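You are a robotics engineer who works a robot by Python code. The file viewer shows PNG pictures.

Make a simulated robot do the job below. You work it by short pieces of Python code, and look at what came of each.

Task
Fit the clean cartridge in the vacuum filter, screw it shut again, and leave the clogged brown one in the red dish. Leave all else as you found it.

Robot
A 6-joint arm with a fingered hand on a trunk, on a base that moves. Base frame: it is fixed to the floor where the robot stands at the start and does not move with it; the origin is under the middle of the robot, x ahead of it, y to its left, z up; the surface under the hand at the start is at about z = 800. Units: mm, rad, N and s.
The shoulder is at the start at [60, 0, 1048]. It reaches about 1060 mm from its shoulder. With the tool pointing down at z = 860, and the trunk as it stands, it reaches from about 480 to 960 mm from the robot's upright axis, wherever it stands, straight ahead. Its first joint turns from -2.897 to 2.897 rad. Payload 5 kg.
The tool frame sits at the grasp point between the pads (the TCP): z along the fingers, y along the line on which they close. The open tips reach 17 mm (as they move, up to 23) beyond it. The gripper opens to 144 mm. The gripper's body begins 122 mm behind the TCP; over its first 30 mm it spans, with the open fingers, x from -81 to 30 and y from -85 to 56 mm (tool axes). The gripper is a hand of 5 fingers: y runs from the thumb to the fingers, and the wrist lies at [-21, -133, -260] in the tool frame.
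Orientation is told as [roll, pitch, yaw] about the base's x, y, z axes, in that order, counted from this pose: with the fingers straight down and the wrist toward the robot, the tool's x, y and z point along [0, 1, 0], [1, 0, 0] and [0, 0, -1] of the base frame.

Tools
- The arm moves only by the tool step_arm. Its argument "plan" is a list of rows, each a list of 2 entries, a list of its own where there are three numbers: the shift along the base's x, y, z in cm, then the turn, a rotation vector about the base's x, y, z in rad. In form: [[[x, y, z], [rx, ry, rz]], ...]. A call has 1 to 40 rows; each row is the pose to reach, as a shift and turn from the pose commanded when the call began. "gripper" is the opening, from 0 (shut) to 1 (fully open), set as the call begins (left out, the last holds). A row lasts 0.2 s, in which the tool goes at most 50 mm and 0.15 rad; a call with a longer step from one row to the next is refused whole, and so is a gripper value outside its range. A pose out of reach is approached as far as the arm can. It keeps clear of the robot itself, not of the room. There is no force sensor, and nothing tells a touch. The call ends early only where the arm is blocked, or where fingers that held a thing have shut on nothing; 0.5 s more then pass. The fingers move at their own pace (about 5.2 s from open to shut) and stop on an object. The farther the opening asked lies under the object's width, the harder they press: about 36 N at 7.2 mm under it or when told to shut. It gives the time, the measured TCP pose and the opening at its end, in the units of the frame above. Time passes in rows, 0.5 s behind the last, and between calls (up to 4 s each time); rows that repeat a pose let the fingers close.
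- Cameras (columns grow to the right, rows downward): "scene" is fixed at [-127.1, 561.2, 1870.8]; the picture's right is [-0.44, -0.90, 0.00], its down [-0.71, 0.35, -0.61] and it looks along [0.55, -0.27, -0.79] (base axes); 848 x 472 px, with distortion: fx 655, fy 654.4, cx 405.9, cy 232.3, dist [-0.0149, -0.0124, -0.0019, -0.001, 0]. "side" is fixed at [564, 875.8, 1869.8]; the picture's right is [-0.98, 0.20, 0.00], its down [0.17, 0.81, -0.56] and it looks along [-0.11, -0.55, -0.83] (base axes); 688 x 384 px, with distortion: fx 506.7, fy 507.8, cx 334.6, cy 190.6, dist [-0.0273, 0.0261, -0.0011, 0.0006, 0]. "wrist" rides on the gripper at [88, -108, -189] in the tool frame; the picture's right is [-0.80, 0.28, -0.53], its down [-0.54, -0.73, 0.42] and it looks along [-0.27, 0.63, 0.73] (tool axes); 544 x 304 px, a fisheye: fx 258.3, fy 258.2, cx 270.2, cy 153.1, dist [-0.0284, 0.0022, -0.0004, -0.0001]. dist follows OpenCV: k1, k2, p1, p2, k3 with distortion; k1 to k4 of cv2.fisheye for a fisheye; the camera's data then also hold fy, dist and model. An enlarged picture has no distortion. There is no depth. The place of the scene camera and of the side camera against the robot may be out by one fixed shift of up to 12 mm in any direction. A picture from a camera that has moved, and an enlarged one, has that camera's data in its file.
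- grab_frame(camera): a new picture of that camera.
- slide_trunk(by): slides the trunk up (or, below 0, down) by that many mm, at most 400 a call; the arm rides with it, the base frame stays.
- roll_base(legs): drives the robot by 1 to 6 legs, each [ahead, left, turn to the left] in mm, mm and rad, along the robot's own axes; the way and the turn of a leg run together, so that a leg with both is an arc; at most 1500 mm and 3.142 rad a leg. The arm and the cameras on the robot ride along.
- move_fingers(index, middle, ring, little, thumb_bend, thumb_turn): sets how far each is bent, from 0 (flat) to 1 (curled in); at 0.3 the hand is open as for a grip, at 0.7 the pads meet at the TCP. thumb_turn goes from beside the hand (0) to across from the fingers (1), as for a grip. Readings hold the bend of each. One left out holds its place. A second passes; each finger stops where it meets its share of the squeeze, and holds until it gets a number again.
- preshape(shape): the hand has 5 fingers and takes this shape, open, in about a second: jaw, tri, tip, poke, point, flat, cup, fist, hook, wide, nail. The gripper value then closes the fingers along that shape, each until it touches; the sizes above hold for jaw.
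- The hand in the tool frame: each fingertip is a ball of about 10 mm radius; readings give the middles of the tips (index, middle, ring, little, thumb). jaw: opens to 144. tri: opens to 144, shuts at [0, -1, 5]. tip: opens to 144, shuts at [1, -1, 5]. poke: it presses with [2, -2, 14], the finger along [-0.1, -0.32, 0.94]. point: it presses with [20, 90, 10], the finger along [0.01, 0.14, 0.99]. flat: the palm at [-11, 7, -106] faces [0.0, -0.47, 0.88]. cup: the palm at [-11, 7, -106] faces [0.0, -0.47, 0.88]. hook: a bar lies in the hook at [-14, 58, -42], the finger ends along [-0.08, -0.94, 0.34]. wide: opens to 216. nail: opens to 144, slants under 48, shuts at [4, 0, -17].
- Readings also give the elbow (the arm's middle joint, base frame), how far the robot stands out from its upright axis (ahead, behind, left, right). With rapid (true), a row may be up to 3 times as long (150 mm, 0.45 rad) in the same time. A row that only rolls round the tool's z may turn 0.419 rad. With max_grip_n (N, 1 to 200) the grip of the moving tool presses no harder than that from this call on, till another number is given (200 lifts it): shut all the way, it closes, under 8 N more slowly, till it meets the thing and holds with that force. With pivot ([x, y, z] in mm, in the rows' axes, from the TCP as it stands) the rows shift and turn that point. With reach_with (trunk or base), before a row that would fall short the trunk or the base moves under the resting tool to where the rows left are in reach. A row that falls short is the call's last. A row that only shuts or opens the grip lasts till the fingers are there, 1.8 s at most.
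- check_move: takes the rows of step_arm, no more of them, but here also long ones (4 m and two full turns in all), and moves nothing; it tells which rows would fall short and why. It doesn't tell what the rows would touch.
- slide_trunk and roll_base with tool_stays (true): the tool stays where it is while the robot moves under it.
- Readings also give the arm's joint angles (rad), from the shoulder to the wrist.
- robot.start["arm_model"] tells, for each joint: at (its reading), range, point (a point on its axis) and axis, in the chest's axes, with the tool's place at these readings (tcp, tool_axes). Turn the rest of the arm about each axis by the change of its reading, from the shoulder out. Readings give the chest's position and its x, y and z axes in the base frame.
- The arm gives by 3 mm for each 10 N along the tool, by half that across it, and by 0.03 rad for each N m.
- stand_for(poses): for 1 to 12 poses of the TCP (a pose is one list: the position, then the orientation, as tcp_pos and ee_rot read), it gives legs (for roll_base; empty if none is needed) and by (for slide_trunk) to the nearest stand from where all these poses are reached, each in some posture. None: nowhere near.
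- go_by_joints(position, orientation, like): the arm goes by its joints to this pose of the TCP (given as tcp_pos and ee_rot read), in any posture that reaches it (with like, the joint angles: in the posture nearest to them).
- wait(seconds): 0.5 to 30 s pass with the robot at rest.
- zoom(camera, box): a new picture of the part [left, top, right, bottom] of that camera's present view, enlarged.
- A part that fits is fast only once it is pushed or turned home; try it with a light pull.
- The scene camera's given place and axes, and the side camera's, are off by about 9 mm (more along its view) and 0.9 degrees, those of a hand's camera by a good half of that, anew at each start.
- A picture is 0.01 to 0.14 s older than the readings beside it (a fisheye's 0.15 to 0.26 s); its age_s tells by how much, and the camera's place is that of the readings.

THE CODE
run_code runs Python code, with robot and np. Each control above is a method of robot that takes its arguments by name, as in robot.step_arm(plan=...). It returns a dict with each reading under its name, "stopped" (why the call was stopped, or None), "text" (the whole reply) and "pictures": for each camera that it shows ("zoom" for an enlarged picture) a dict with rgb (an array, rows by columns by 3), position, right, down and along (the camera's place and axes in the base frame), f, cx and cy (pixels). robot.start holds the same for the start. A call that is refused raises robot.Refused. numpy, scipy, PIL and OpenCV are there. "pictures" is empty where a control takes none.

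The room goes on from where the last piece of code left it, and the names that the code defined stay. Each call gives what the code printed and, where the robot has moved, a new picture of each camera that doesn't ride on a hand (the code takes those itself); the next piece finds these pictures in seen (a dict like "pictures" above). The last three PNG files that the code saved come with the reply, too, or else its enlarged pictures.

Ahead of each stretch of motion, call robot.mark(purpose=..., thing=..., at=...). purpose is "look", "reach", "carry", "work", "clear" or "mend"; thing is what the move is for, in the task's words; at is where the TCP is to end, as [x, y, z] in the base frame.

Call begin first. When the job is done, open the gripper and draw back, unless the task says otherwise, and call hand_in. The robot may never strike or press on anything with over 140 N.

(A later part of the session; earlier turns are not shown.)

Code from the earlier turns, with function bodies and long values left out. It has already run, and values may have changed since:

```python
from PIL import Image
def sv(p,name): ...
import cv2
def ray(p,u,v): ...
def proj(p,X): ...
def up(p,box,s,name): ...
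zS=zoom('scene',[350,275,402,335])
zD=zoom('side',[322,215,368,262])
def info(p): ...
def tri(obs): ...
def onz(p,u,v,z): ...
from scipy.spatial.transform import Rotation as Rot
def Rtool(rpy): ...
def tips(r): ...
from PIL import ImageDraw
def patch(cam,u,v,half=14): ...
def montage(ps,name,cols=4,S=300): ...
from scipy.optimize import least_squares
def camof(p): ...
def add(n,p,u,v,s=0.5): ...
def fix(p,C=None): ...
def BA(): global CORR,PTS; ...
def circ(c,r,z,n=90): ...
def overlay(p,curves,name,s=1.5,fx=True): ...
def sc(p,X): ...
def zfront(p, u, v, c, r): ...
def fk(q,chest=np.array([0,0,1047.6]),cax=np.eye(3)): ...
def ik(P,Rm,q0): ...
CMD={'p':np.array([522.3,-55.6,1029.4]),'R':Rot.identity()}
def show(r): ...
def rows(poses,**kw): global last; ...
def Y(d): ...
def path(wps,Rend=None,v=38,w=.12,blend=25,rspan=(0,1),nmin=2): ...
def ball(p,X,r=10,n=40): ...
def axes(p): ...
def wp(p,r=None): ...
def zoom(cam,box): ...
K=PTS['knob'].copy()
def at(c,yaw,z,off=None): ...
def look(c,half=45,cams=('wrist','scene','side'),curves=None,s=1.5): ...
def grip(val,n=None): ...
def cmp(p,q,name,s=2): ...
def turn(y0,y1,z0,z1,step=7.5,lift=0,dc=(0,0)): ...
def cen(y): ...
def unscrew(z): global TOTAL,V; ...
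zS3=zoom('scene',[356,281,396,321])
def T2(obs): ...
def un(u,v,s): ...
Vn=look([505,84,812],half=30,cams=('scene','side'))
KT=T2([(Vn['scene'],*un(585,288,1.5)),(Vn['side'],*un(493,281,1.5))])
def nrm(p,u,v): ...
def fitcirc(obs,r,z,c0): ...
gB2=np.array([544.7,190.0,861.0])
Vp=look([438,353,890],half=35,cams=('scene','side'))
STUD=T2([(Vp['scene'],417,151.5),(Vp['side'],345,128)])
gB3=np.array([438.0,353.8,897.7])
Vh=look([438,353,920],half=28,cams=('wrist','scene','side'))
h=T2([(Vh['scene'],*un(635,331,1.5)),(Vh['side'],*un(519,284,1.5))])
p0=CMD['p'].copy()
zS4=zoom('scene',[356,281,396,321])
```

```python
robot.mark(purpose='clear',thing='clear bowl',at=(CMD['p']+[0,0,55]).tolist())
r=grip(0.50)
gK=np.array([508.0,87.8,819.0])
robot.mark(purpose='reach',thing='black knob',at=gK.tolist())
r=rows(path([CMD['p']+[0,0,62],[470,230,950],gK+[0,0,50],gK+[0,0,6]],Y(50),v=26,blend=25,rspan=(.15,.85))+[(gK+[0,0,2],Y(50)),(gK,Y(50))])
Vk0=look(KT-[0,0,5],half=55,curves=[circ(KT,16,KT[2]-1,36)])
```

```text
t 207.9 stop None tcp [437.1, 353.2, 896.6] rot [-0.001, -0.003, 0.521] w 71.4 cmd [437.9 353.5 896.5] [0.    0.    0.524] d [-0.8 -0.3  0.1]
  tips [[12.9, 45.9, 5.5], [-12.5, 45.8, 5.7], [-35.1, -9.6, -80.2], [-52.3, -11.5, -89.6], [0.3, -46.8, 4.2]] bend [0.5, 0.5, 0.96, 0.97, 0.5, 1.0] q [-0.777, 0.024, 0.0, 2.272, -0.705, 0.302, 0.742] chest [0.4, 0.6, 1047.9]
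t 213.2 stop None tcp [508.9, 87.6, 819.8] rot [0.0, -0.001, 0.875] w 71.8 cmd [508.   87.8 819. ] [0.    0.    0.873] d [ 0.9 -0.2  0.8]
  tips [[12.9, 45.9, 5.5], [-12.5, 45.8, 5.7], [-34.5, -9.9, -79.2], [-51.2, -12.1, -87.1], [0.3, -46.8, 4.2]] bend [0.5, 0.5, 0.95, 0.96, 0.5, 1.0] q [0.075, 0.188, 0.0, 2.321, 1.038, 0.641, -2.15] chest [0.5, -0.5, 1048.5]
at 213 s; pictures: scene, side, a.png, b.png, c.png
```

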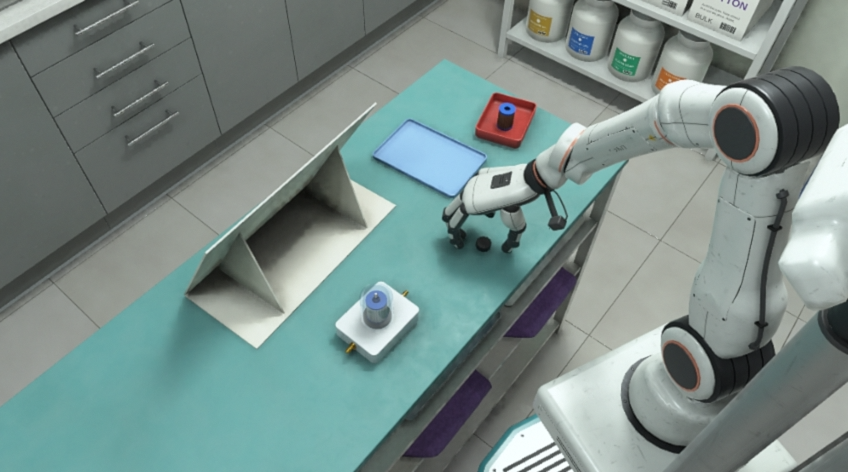

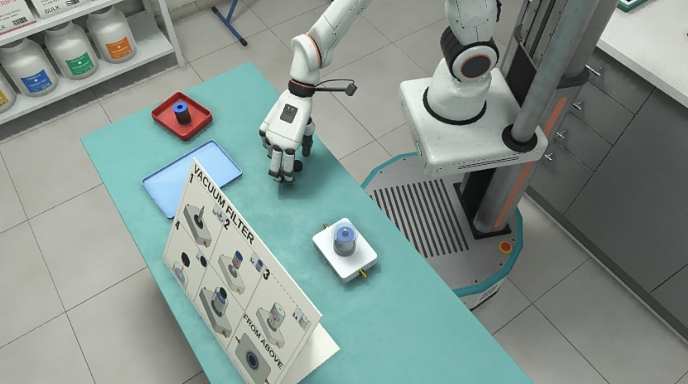

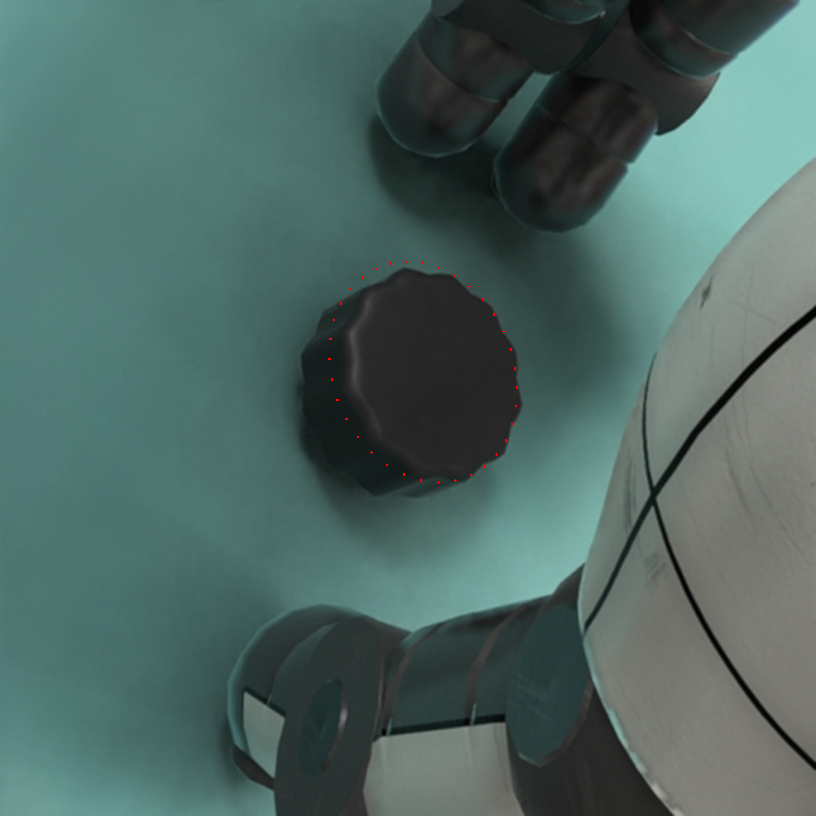

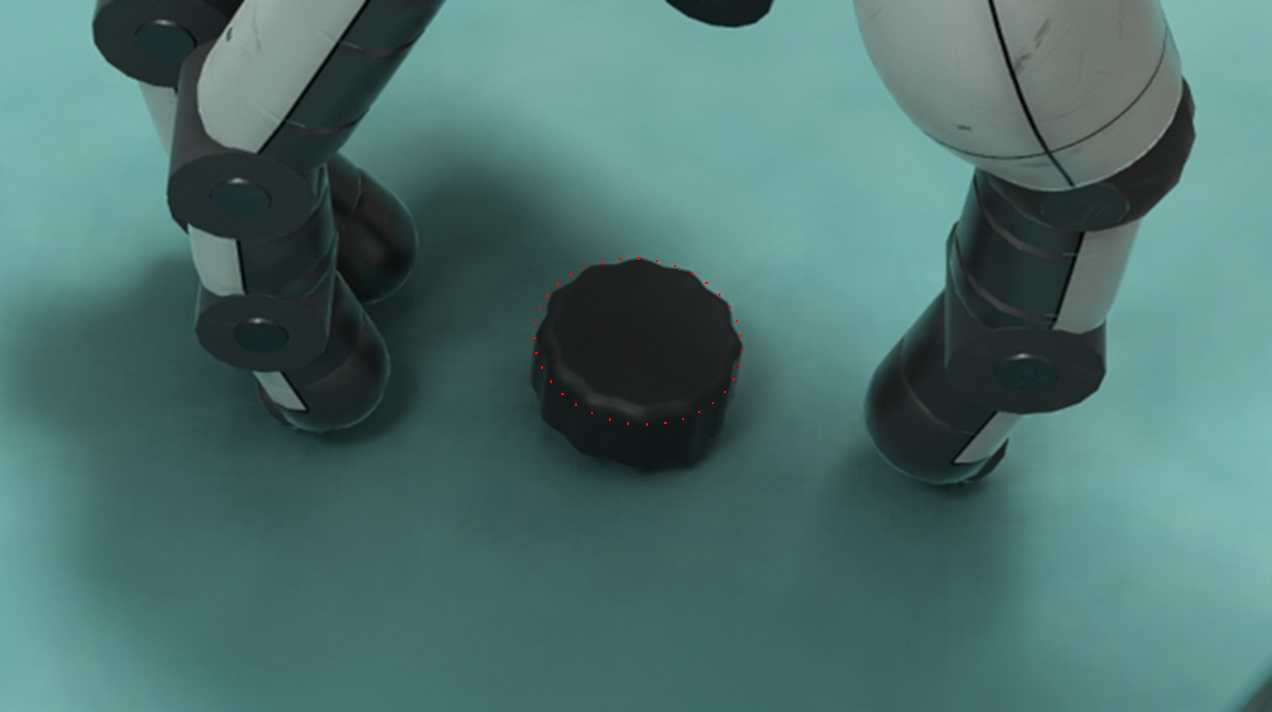

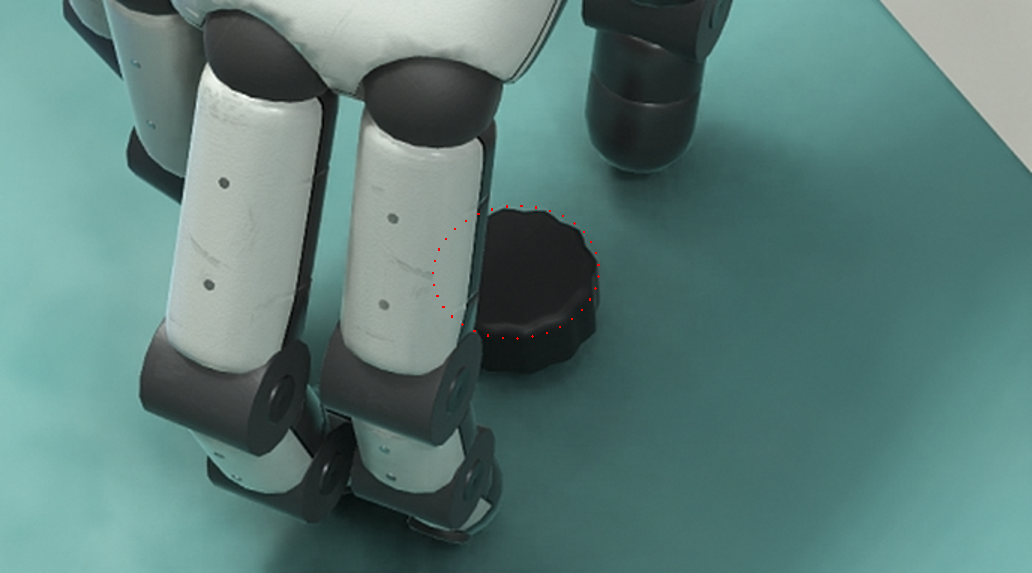

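```python
zS4=zoom('scene',[356,281,396,321]);zD4=zoom('side',[329,219,361,251])
r=grip(0,18)
if r['gripper_width']>30: r=rows([(CMD['p'],CMD['R'])]*3)
Vk1=look(KT-[0,0,5],half=32,curves=[circ(KT,16,KT[2]-1,36),circ(KT,16,KT[2]-12,36)],cams=('wrist','scene'))
cmp(zS3,zS4,'c.png',1.2)
```

```text
t 215.9 stop None tcp [508.9, 87.6, 819.9] rot [0.0, -0.001, 0.875] w 21.1 cmd [508.   87.8 819. ] [0.    0.    0.873] d [ 0.9 -0.2  0.9]
  tips [[12.5, 19.3, 5.6], [-13.7, 19.8, 6.2], [-34.8, -10.0, -86.2], [-50.7, -9.8, -94.8], [-0.7, -24.5, 3.5]] bend [0.65, 0.64, 0.99, 1.0, 0.63, 1.0] q [0.075, 0.188, 0.0, 2.321, 1.038, 0.641, -2.15] chest [0.5, -0.5, 1048.5]
at 216 s; pictures: scene, side, a.png, b.png, c.png
```

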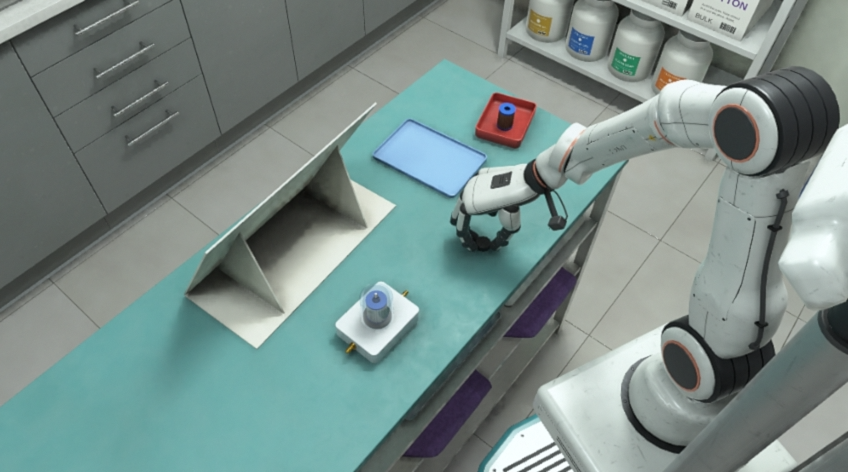

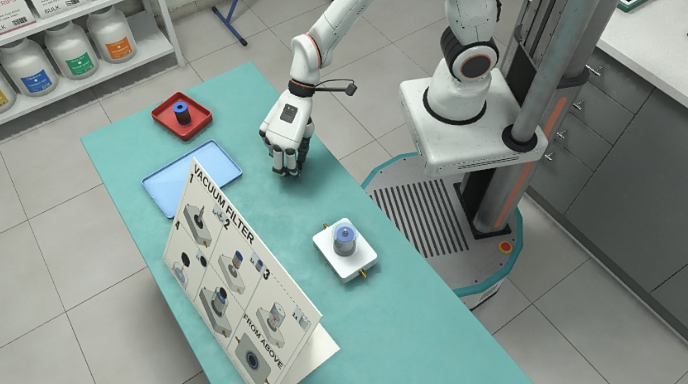

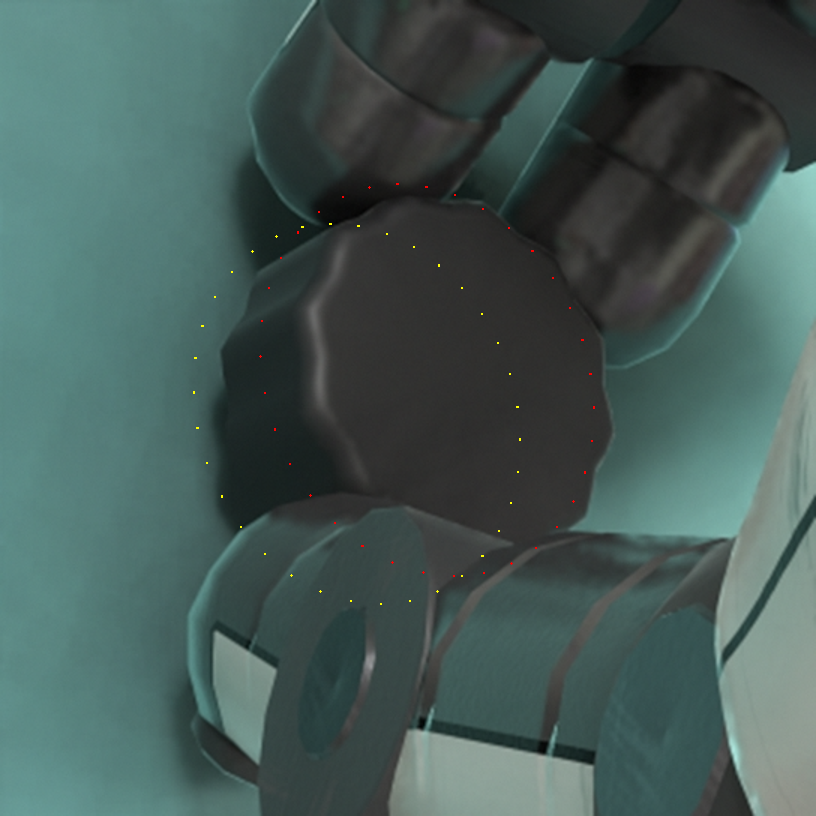

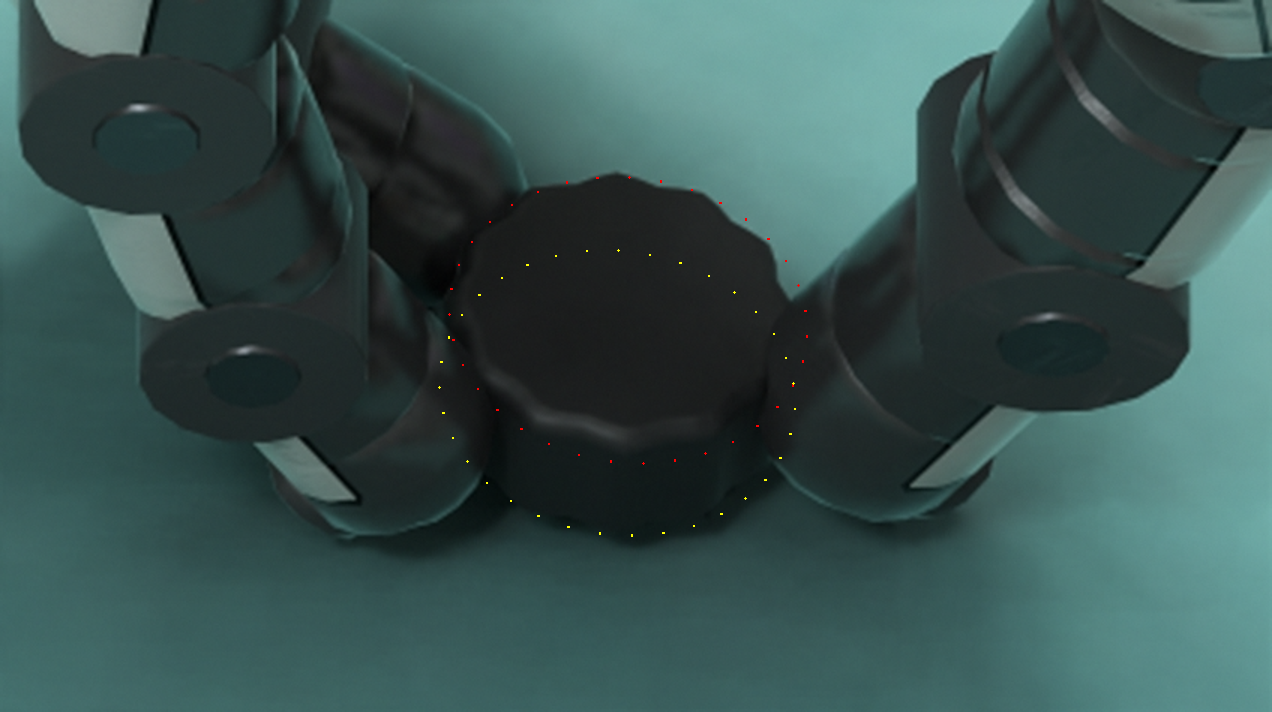

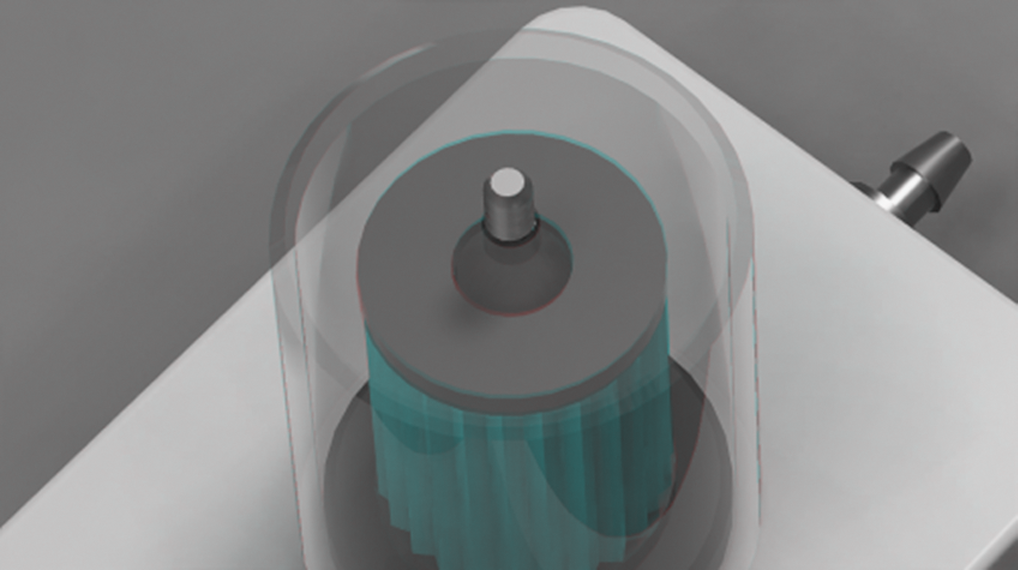

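```python
hK=np.array([437.9,354.0,937.0])
robot.mark(purpose='carry',thing='black knob, onto the stud',at=[437.9,354,927])
r=rows(path([gK+[0,0,70],[480,190,965],hK+[0,0,30],hK+[0,0,4]],Y(90),v=24,blend=35,rspan=(.1,.85))+[(hK+[0,0,1],Y(90)),(hK,Y(90))])
kt=np.array([STUD[0],STUD[1],938.3])
Vk2=look(kt-[0,0,15],half=40,curves=[circ(kt,16,kt[2]-1,36),circ(kt,16,kt[2]-12.5,36),circ([437.48,353.63],19,896.1,36)])
```

```text
t 221.7 stop None tcp [437.2, 352.9, 936.7] rot [0.004, 0.001, 1.568] w 22.2 cmd [437.9 354.  937. ] [0.    0.    1.571] d [-0.7 -1.1 -0.3]
  tips [[12.0, 18.4, 4.9], [-13.3, 20.1, 5.4], [-36.5, -5.4, -92.9], [-51.5, -8.7, -100.4], [-0.7, -24.5, 3.5]] bend [0.65, 0.65, 1.0, 1.0, 0.63, 1.0] q [-0.503, 0.147, 0.0, 2.009, 0.553, 0.956, -1.838] chest [-0.4, 1.0, 1048.7]
at 222 s; pictures: scene, side, a.png, b.png, c.png
```

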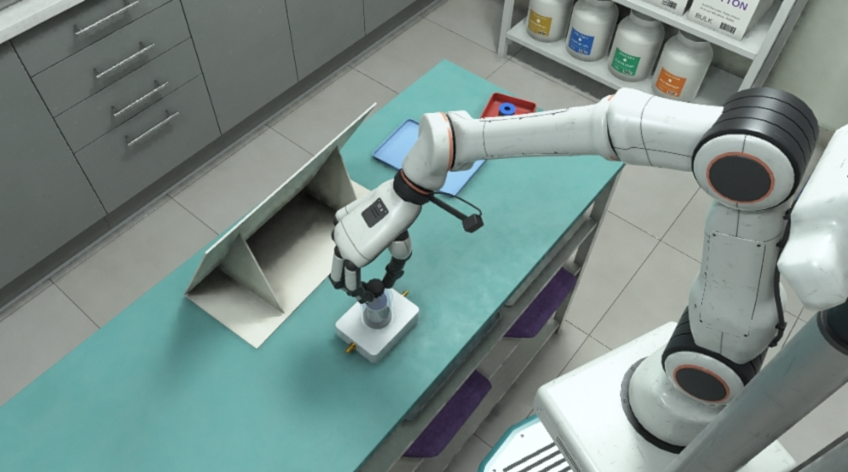

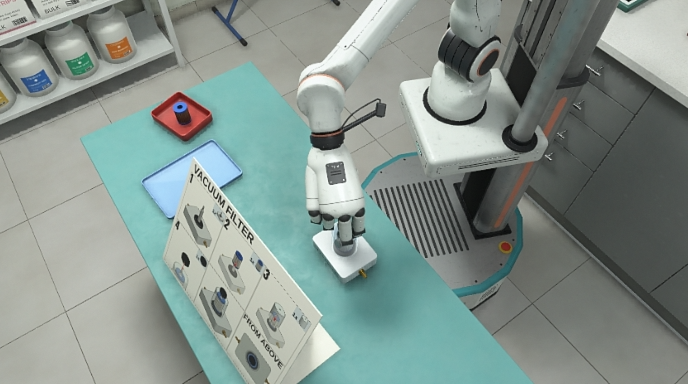

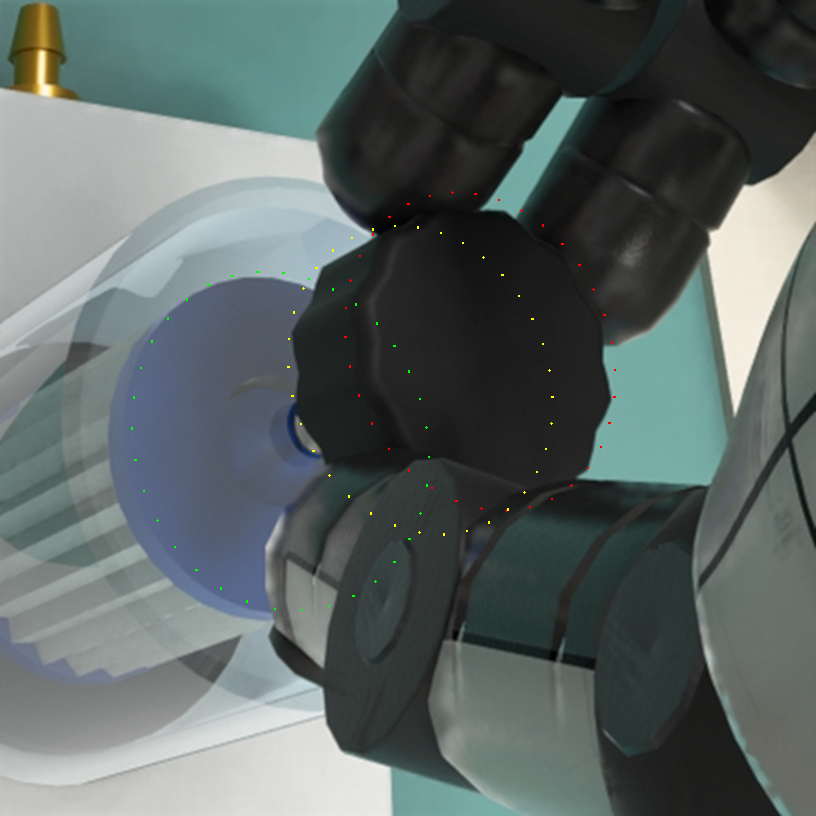

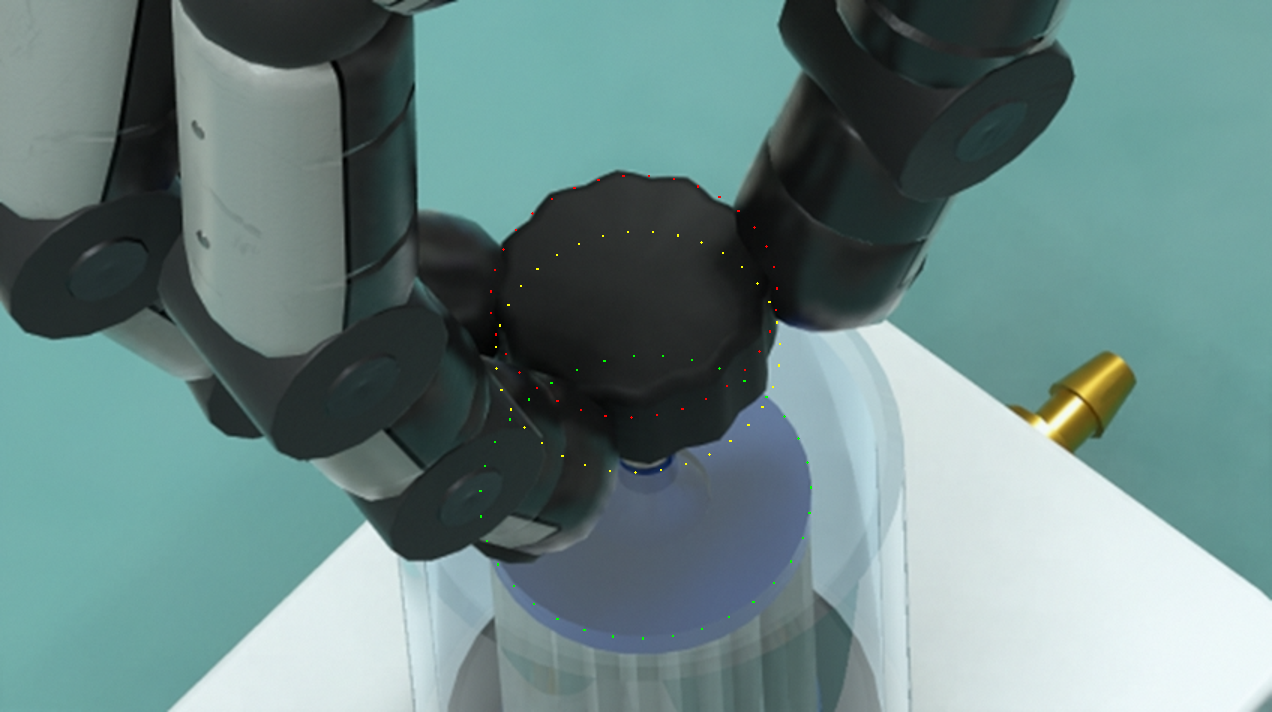

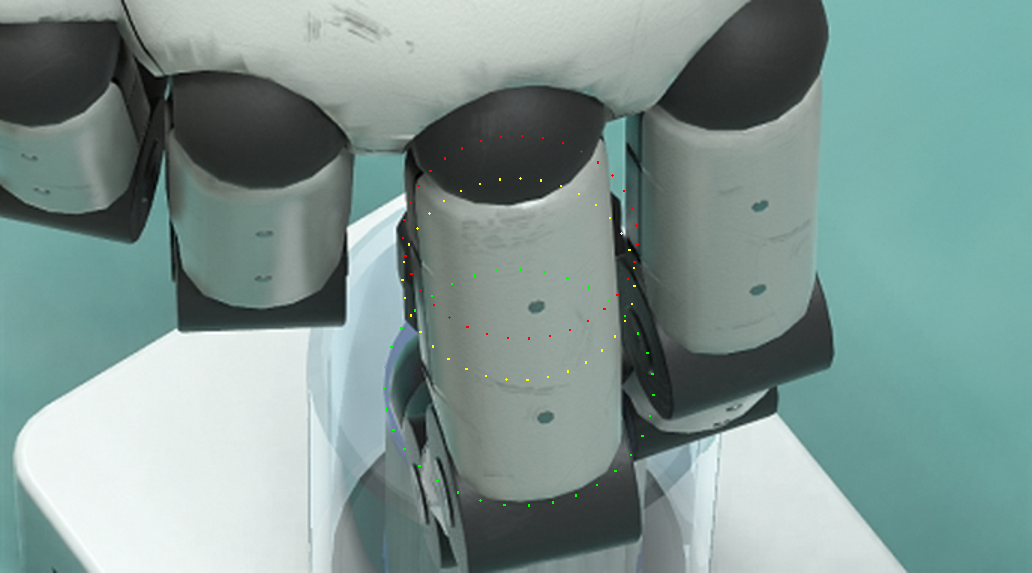

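```python
Vk3=look(kt-[0,0,14],half=27,cams=('wrist','scene'))
def gam(p,name,s):
    im=(255*(p['rgb']/255.)**.5).astype(np.uint8);Image.fromarray(cv2.resize(im,None,fx=s,fy=s,interpolation=cv2.INTER_CUBIC)).save(name)
gam(Vk3['wrist'],'a.png',2);gam(Vk3['scene'],'b.png',1.5)
```

```text
at 222 s; pictures: a.png, b.png
```

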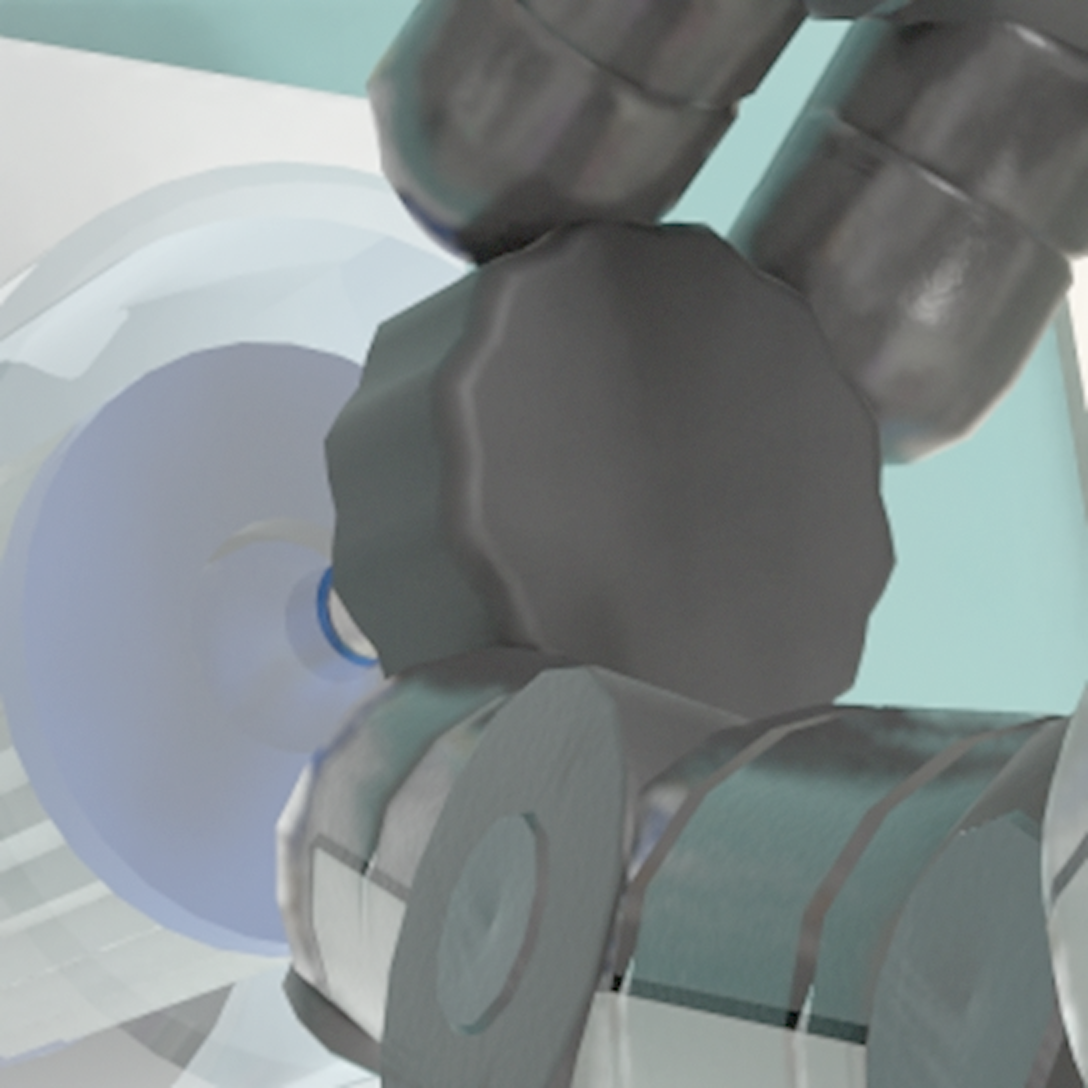

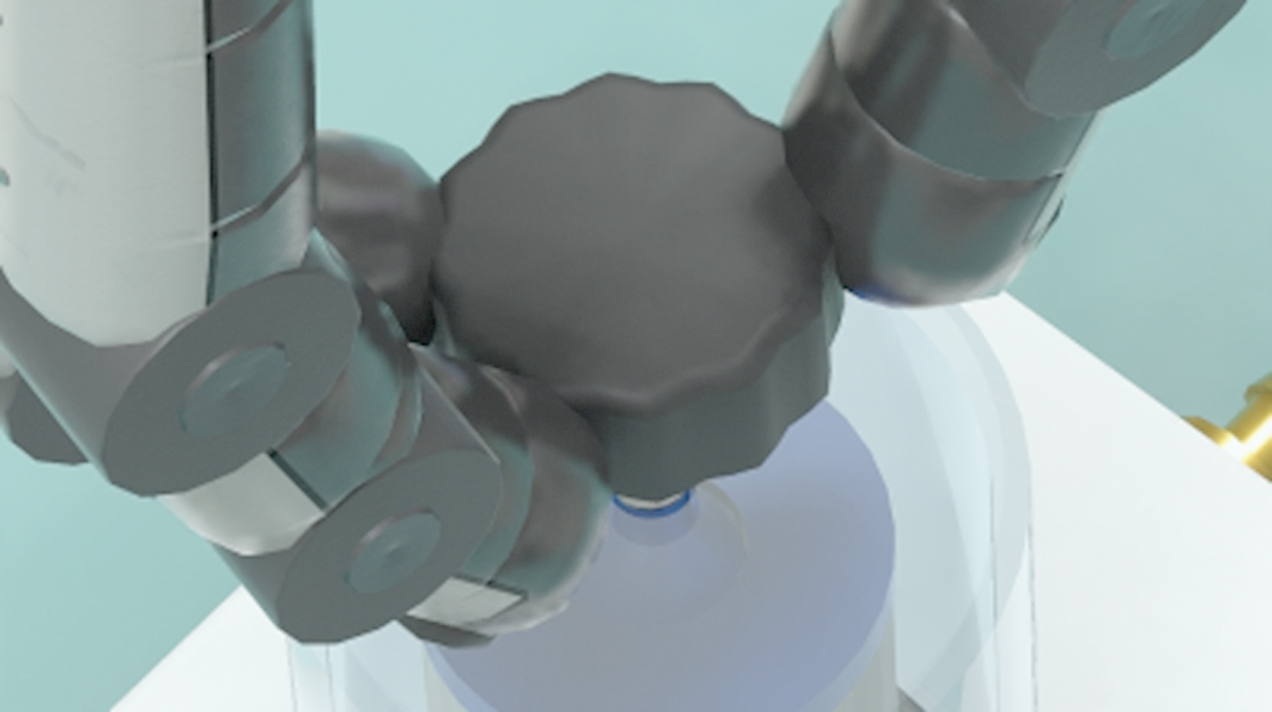

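```python
def kmodel(x,r,h):
    a=x[5]+np.arange(12)*np.pi/6;Rm=Rot.from_rotvec([x[3],x[4],0]).as_matrix()
    ring=np.c_[r*np.cos(a),r*np.sin(a),np.zeros(12)]
    return x[:3]+ring@Rm.T,x[:3]+(ring-[0,0,h])@Rm.T,x[:3]+Rm@[0,0,-17.5]
def kres(x,r,h,obs):
    t,b,_=kmodel(x,r,h);out=[]
    for q,kind,uv in obs:
        pr=proj(q,t if kind=='t' else b);d=pr-uv;i=np.argmin(np.linalg.norm(d,axis=1))
        out+=list(d[i]*((x[:3]-q['position'])@q['along'])/q['f'])
    return np.array(out)
def mk(q,s,t,b): return [(q,'t',np.array(un(u,v,s))) for u,v in t]+[(q,'b',np.array(un(u,v,s))) for u,v in b]
o0=mk(fix(Vn['scene']),1.5,[(499,165),(585,153),(673,176),(739,232),(765,306),(430,215),(405,289)],[(394,364),(578,518),(729,455)])+mk(fix(Vn['side']),1.5,[(406,198),(473,175),(544,180),(602,211),(633,265),(360,250)],[(440,456),(511,462)])
best=min((least_squares(lambda y:kres(np.r_[y[:3],0,0,y[3]],y[4],y[5],o0),np.r_[KT-[0,0,1],ph,16,12]) for ph in np.arange(0,.52,.1)),key=lambda s:s.cost)
print(best.x.round(2),np.abs(best.fun).max());KR,KH=best.x[4:];KE=best.x[2]
# wrist: shift so that the cartridge top and bowl hole fit
qw=fix(Vk3['wrist'])
cp=[(270,342),(350,359),(170,363),(100,410),(24,620),(90,812),(180,902),(260,938)];hp=[(317,600),(335,645),(370,665)]
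def fw(d):
    q=dict(qw);q['position']=qw['position']+d[0]*qw['right']+d[1]*qw['down']
    return [np.linalg.norm(onz(q,*un(u,v,2),896.1)[:2]-[437.48,353.63])-18.9 for u,v in cp]+[np.linalg.norm(onz(q,*un(u,v,2),905.1)[:2]-STUD[:2])-3.5 for u,v in hp]
s=least_squares(fw,[0,0]);print(s.x,np.round(s.fun,2));qw2=dict(qw);qw2['position']=qw['position']+s.x[0]*qw['right']+s.x[1]*qw['down']
o1=mk(qw2,2,[(590,220),(705,225),(806,295),(880,420),(896,560),(855,686)],[(379,325),(323,445),(331,570),(386,676)])+mk(fix(Vk3['scene']),1.5,[(441,180),(510,106),(610,72),(712,84)],[(655,501),(760,467),(829,393),(843,302)])
best=min((least_squares(lambda y:kres(y,KR,KH,o1),np.r_[kt-[0,0,1],0,0,ph]) for ph in np.arange(0,.52,.1)),key=lambda s:s.cost)
print(best.x.round(3),np.round(best.fun,2),'bottom',kmodel(best.x,KR,KH)[2].round(2),STUD);KX=best.x
o2=mk(fix(zS),1,[(400,70),(437,68),(470,80),(491,106),(369,87),(352,115)],[(415,218),(450,215),(378,205)])+mk(fix(zD),1,[(342,52),(371,57),(395,76),(406,102),(313,60),(292,80)],[(349,178),(319,172),(378,169)])
b2=min((least_squares(lambda y:kres(y,KR,KH,o2),np.r_[K-[0,0,1],0,0,ph]) for ph in np.arange(0,.52,.1)),key=lambda s:s.cost);print('start',b2.x.round(3),np.abs(b2.fun).max())
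```

```text
[508.12  87.37 818.69   0.51  15.92  11.68] 0.5723512230055502
[ 0.97558848 -0.39796435] [-0.13 -0.17 -0.17  0.01  0.   -0.25 -0.11  0.    0.29 -0.03 -0.16]
[438.506 353.617 938.236  -0.076   0.027   0.151] [-0.19 -1.29 -0.13 -0.41  0.1   0.34 -0.11  0.39 -0.01  0.34 -0.03 -0.08 -0.16 -0.37 -0.07 -0.85 -0.07  0.23  0.85  1.87 -0.26 -0.02 -0.06  0.06
  0.06 -0.06  0.28 -0.15 -0.08  0.28 -0.28  0.1  -0.14  0.09  0.36  0.06] bottom [438.04 352.29 920.79] [437.98726125 353.08097834 914.08549566]
start [437.66  353.043 922.312  -0.053  -0.027  -0.123] 0.8891218098534415
at 222 s; pictures: none, as the robot has not moved
```

```python
o1b=[o for i,o in enumerate(o1) if i not in (0,9)]
best=least_squares(lambda y:kres(y,KR,KH,o1b),KX);print(best.x.round(3),np.round(best.fun,2),'bottom',kmodel(best.x,KR,KH)[2].round(2));KX=best.x
b3=least_squares(lambda y:kres(y[:6],y[6],y[7],o1b),np.r_[KX,KR,KH]);print(b3.x.round(3),np.round(b3.fun,2),'bottom',kmodel(b3.x[:6],KR,KH)[2].round(2))
b4=least_squares(lambda y:kres(np.r_[y[:3],0,0,y[3]],KR,KH,o1b),np.r_[KX[:3],KX[5]]);print(b4.x.round(3),np.round(b4.fun,2))
t,b,_=kmodel(KX,KR,KH)
for q,nm,s in ((qw2,'a.png',2),(fix(Vk3['scene']),'b.png',1.5)):
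    im=Image.fromarray(cv2.resize((255*(q['rgb']/255.)**.5).astype(np.uint8),None,fx=s,fy=s,interpolation=cv2.INTER_CUBIC));d=ImageDraw.Draw(im)
    for P,c in ((t,'red'),(b,'yellow')):
        for u,v in (proj(q,P)+.5)*s-.5: d.ellipse([u-2,v-2,u+2,v+2],fill=c)
    im.save(nm)
```

```text
[438.564 353.373 938.19   -0.045   0.019   0.173] [-0.18 -0.46  0.14  0.17 -0.02  0.19  0.1   0.21  0.05 -0.03 -0.19 -0.2  -0.11 -0.49 -0.06  0.66 -0.26 -0.08 -0.17  0.03 -0.08 -0.09  0.2  -0.2
  0.1   0.17 -0.15 -0.01 -0.12  0.01  0.22  0.02] bottom [438.22 352.59 920.71]
[438.505 353.365 938.467  -0.048   0.023   0.172  15.684  11.976] [-0.12 -0.34  0.11  0.24 -0.12  0.17 -0.01  0.08 -0.01 -0.27 -0.13 -0.05  0.02 -0.44  0.06  0.59 -0.02 -0.09  0.    0.09 -0.02  0.    0.14 -0.12
  0.16  0.02 -0.2  -0.12 -0.25 -0.03  0.08  0.08] bottom [438.11 352.53 920.99]
[438.474 353.07  938.162   0.189] [-0.2  -0.54  0.25 -0.04  0.14 -0.03  0.21  0.09  0.05  0.02 -0.2  -0.14 -0.2  -0.25 -0.16  0.98 -0.11 -0.29 -0.1  -0.11 -0.02 -0.12  0.3  -0.12
  0.1   0.17 -0.17  0.09 -0.23  0.18 -0.02  0.22]
at 222 s; pictures: a.png, b.png
```

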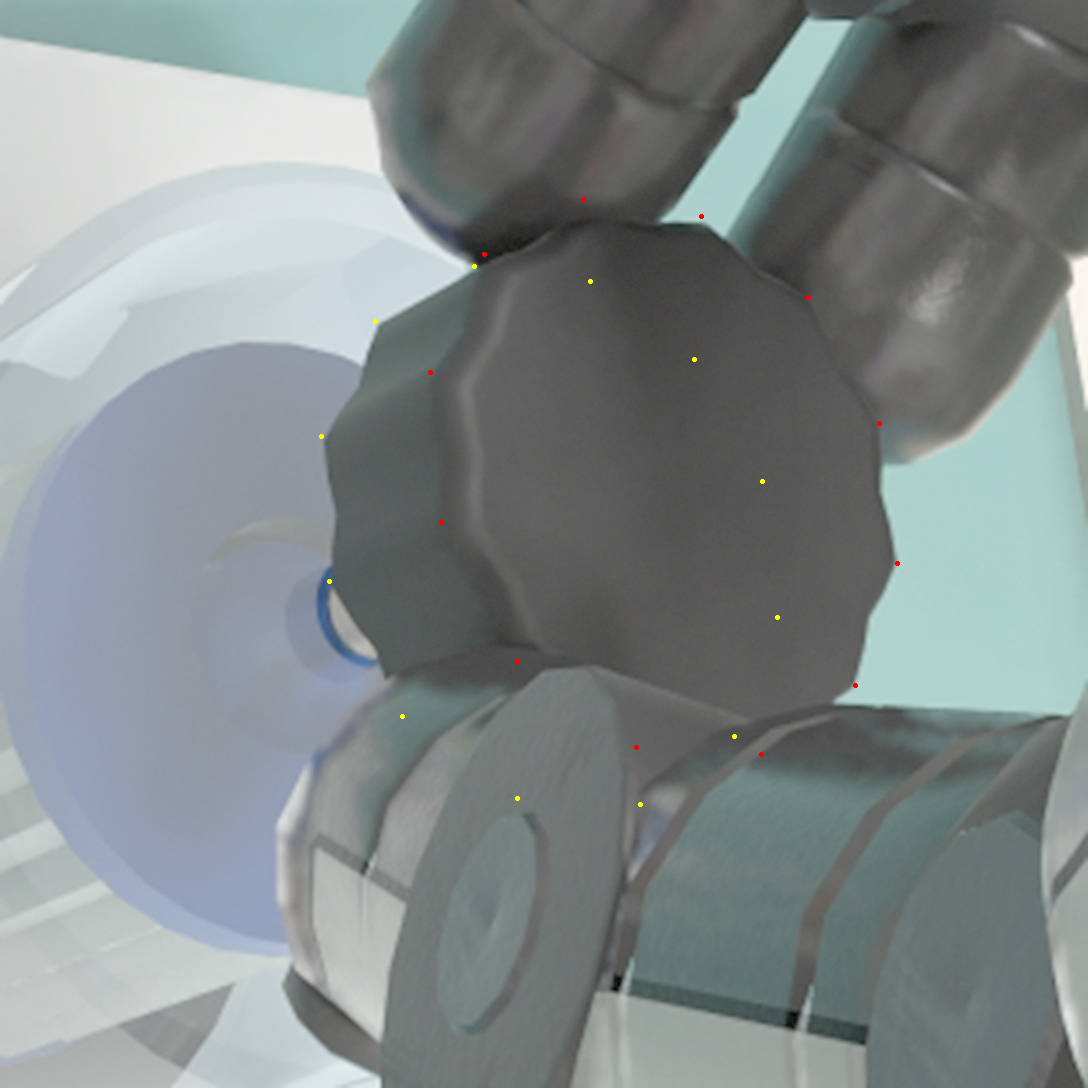

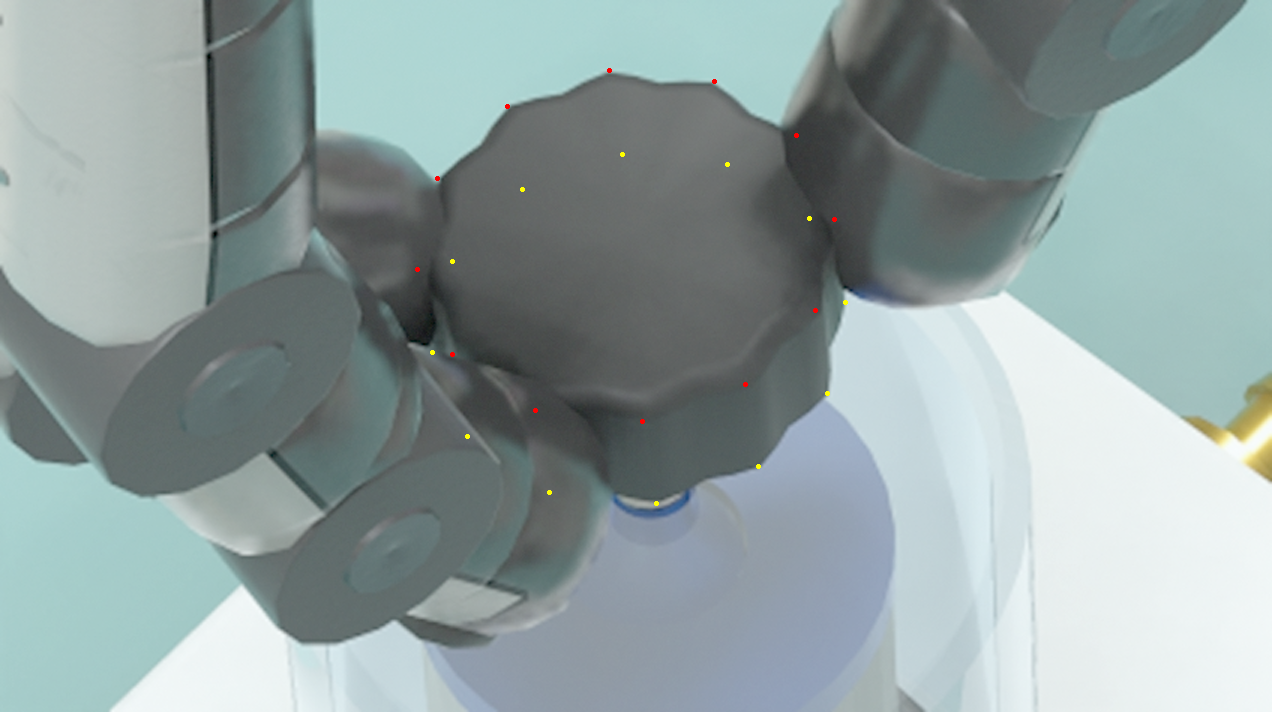

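```python
p0=CMD['p'].copy()
r=rows([(p0+[-0.3,0.3,-d],Y(90)) for d in (1,3,5,6.5,8,9.3,10)])
def kview(x,half=27,cams=('wrist','scene')):
    V=look(x[:3]-[0,0,10],half=half,cams=cams);t,b,_=kmodel(x,KR,KH)
    for cam,nm in zip(cams,'abc'):
        q=fix(V[cam]);s=2 if cam=='wrist' else 1.5
        im=Image.fromarray(cv2.resize((255*(q['rgb']/255.)**.5).astype(np.uint8),None,fx=s,fy=s,interpolation=cv2.INTER_CUBIC));d=ImageDraw.Draw(im)
        for P,c in ((t,'red'),(b,'yellow'),(circ([437.48,353.63],18.9,896.1,30),'lime')):
            for u,v in (proj(q,P)+.5)*s-.5: d.ellipse([u-2,v-2,u+2,v+2],fill=c)
        im.save(nm+'.png')
    return V
Vk4=kview(KX+[-.3,.3,-10,0,0,0])
```

```text
t 223.6 stop None tcp [436.2, 353.7, 926.8] rot [0.004, 0.001, 1.568] w 22.2 cmd [437.6 354.3 927. ] [0.    0.    1.571] d [-1.4 -0.6 -0.2]
  tips [[12.0, 18.4, 4.9], [-11.7, 20.3, 5.2], [-36.5, -5.4, -92.9], [-51.5, -8.7, -100.4], [-0.7, -24.5, 3.5]] bend [0.65, 0.65, 1.0, 1.0, 0.63, 1.0] q [-0.503, 0.162, 0.0, 2.019, 0.578, 0.937, -1.857] chest [-0.7, 1.1, 1048.7]
at 224 s; pictures: scene, side, a.png, b.png
```

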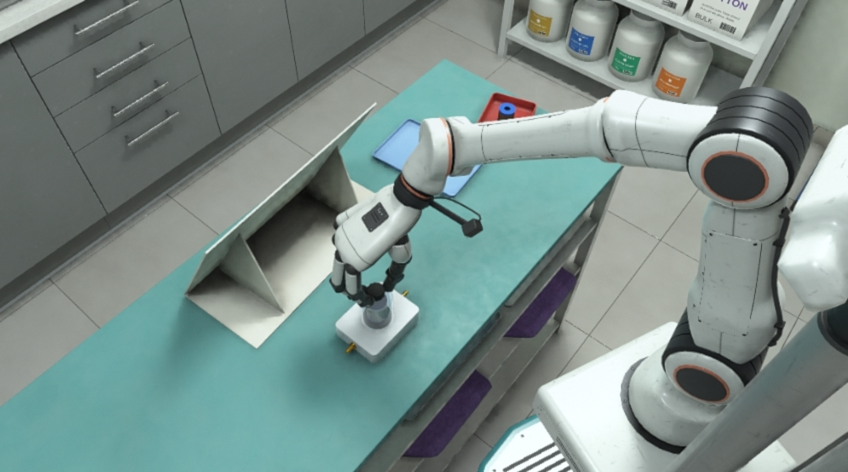

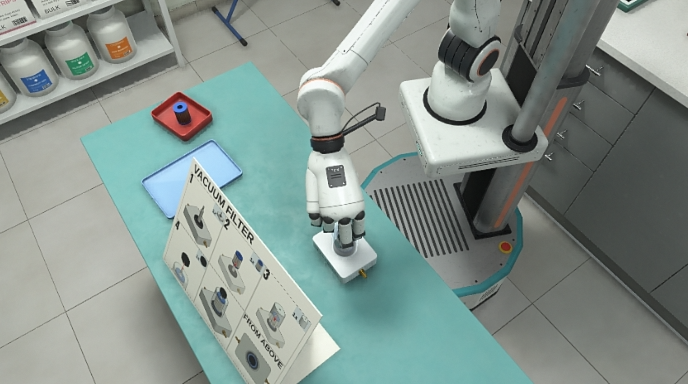

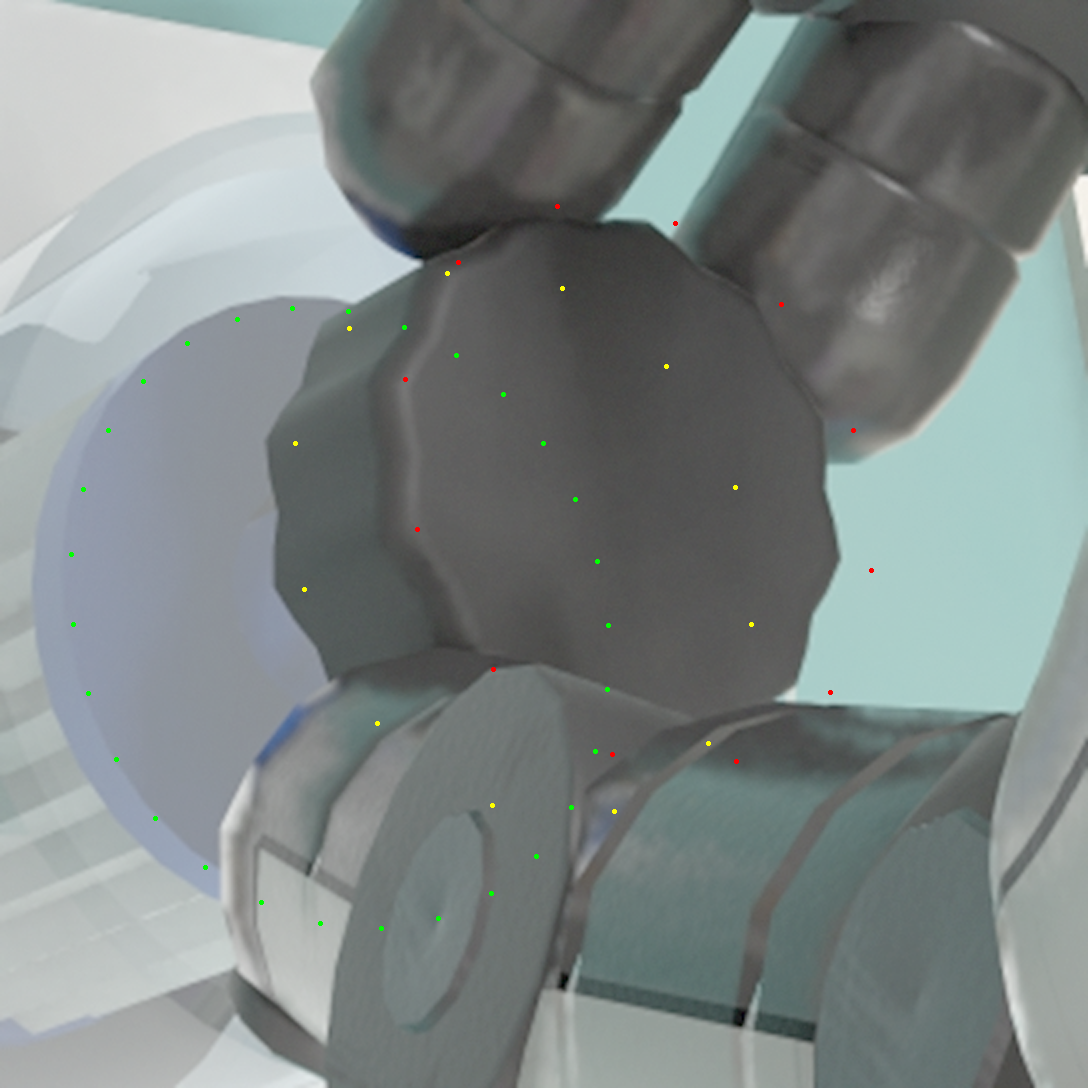

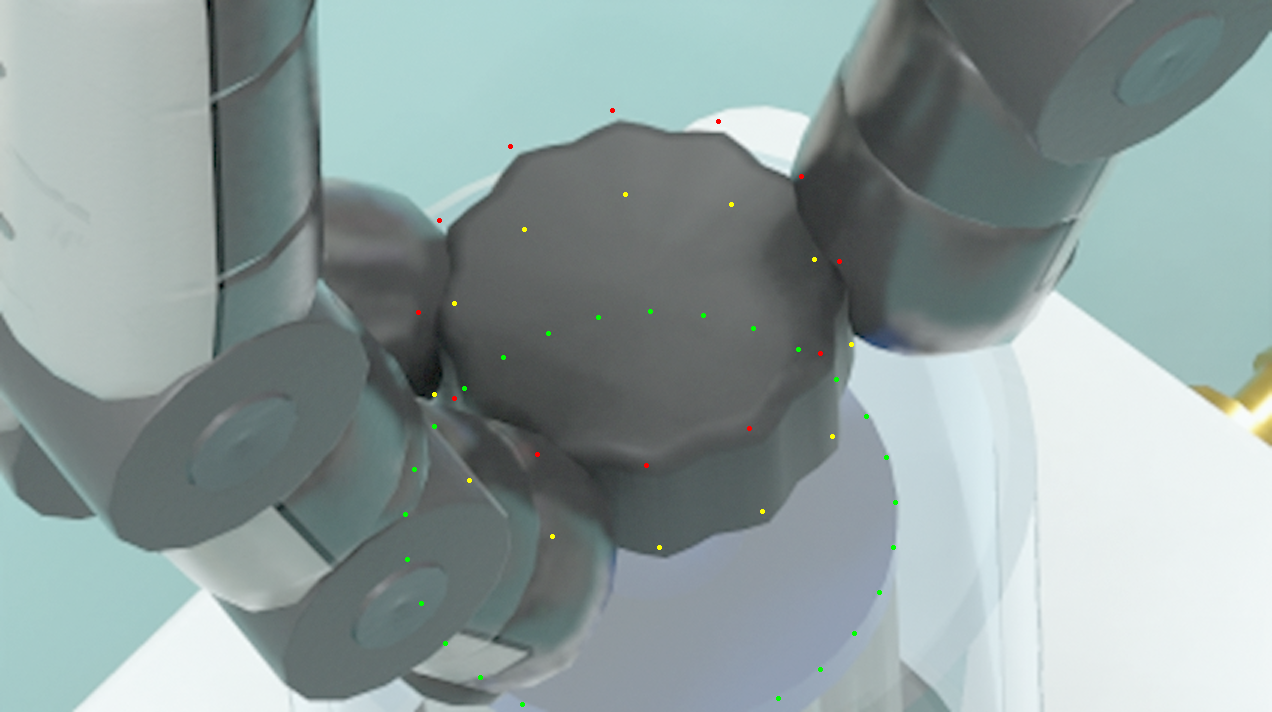

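```python
OFF=np.zeros(3)
def cen(y): return np.array([np.interp(y,[-105,30,90],[437.4,437.9,438.3]),np.interp(y,[-105,30,90],[354.1,354.0,354.3])])
robot.mark(purpose='work',thing='screw the black knob shut',at=[437.4,354.1,923.5])
pl=[(at(cen(90),90,z),Y(90)) for z in (926.5,925.3,924.4)]
r=rows(pl+turn(90,25,924.2,924.0,step=5))
x5=np.array([STUD[0],STUD[1],926.2,0,0,KX[5]-np.radians(65)])
Vk5=kview(x5,cams=('wrist','scene','side'))
```

```text
t 227.5 stop None tcp [437.0, 354.6, 926.2] rot [0.004, -0.003, 0.436] w 21.7 cmd [437.9 354.  924. ] [0.    0.    0.436] d [-0.9  0.6  2.2]
  tips [[13.1, 18.2, 5.0], [-11.7, 20.3, 5.2], [-36.5, -5.4, -92.9], [-51.5, -8.7, -100.4], [-0.7, -24.5, 3.5]] bend [0.65, 0.65, 1.0, 1.0, 0.63, 1.0] q [-0.805, -0.023, 0.0, 2.239, -0.738, 0.431, 0.789] chest [-0.8, 1.2, 1048.7]
at 228 s; pictures: scene, side, a.png, b.png, c.png
```

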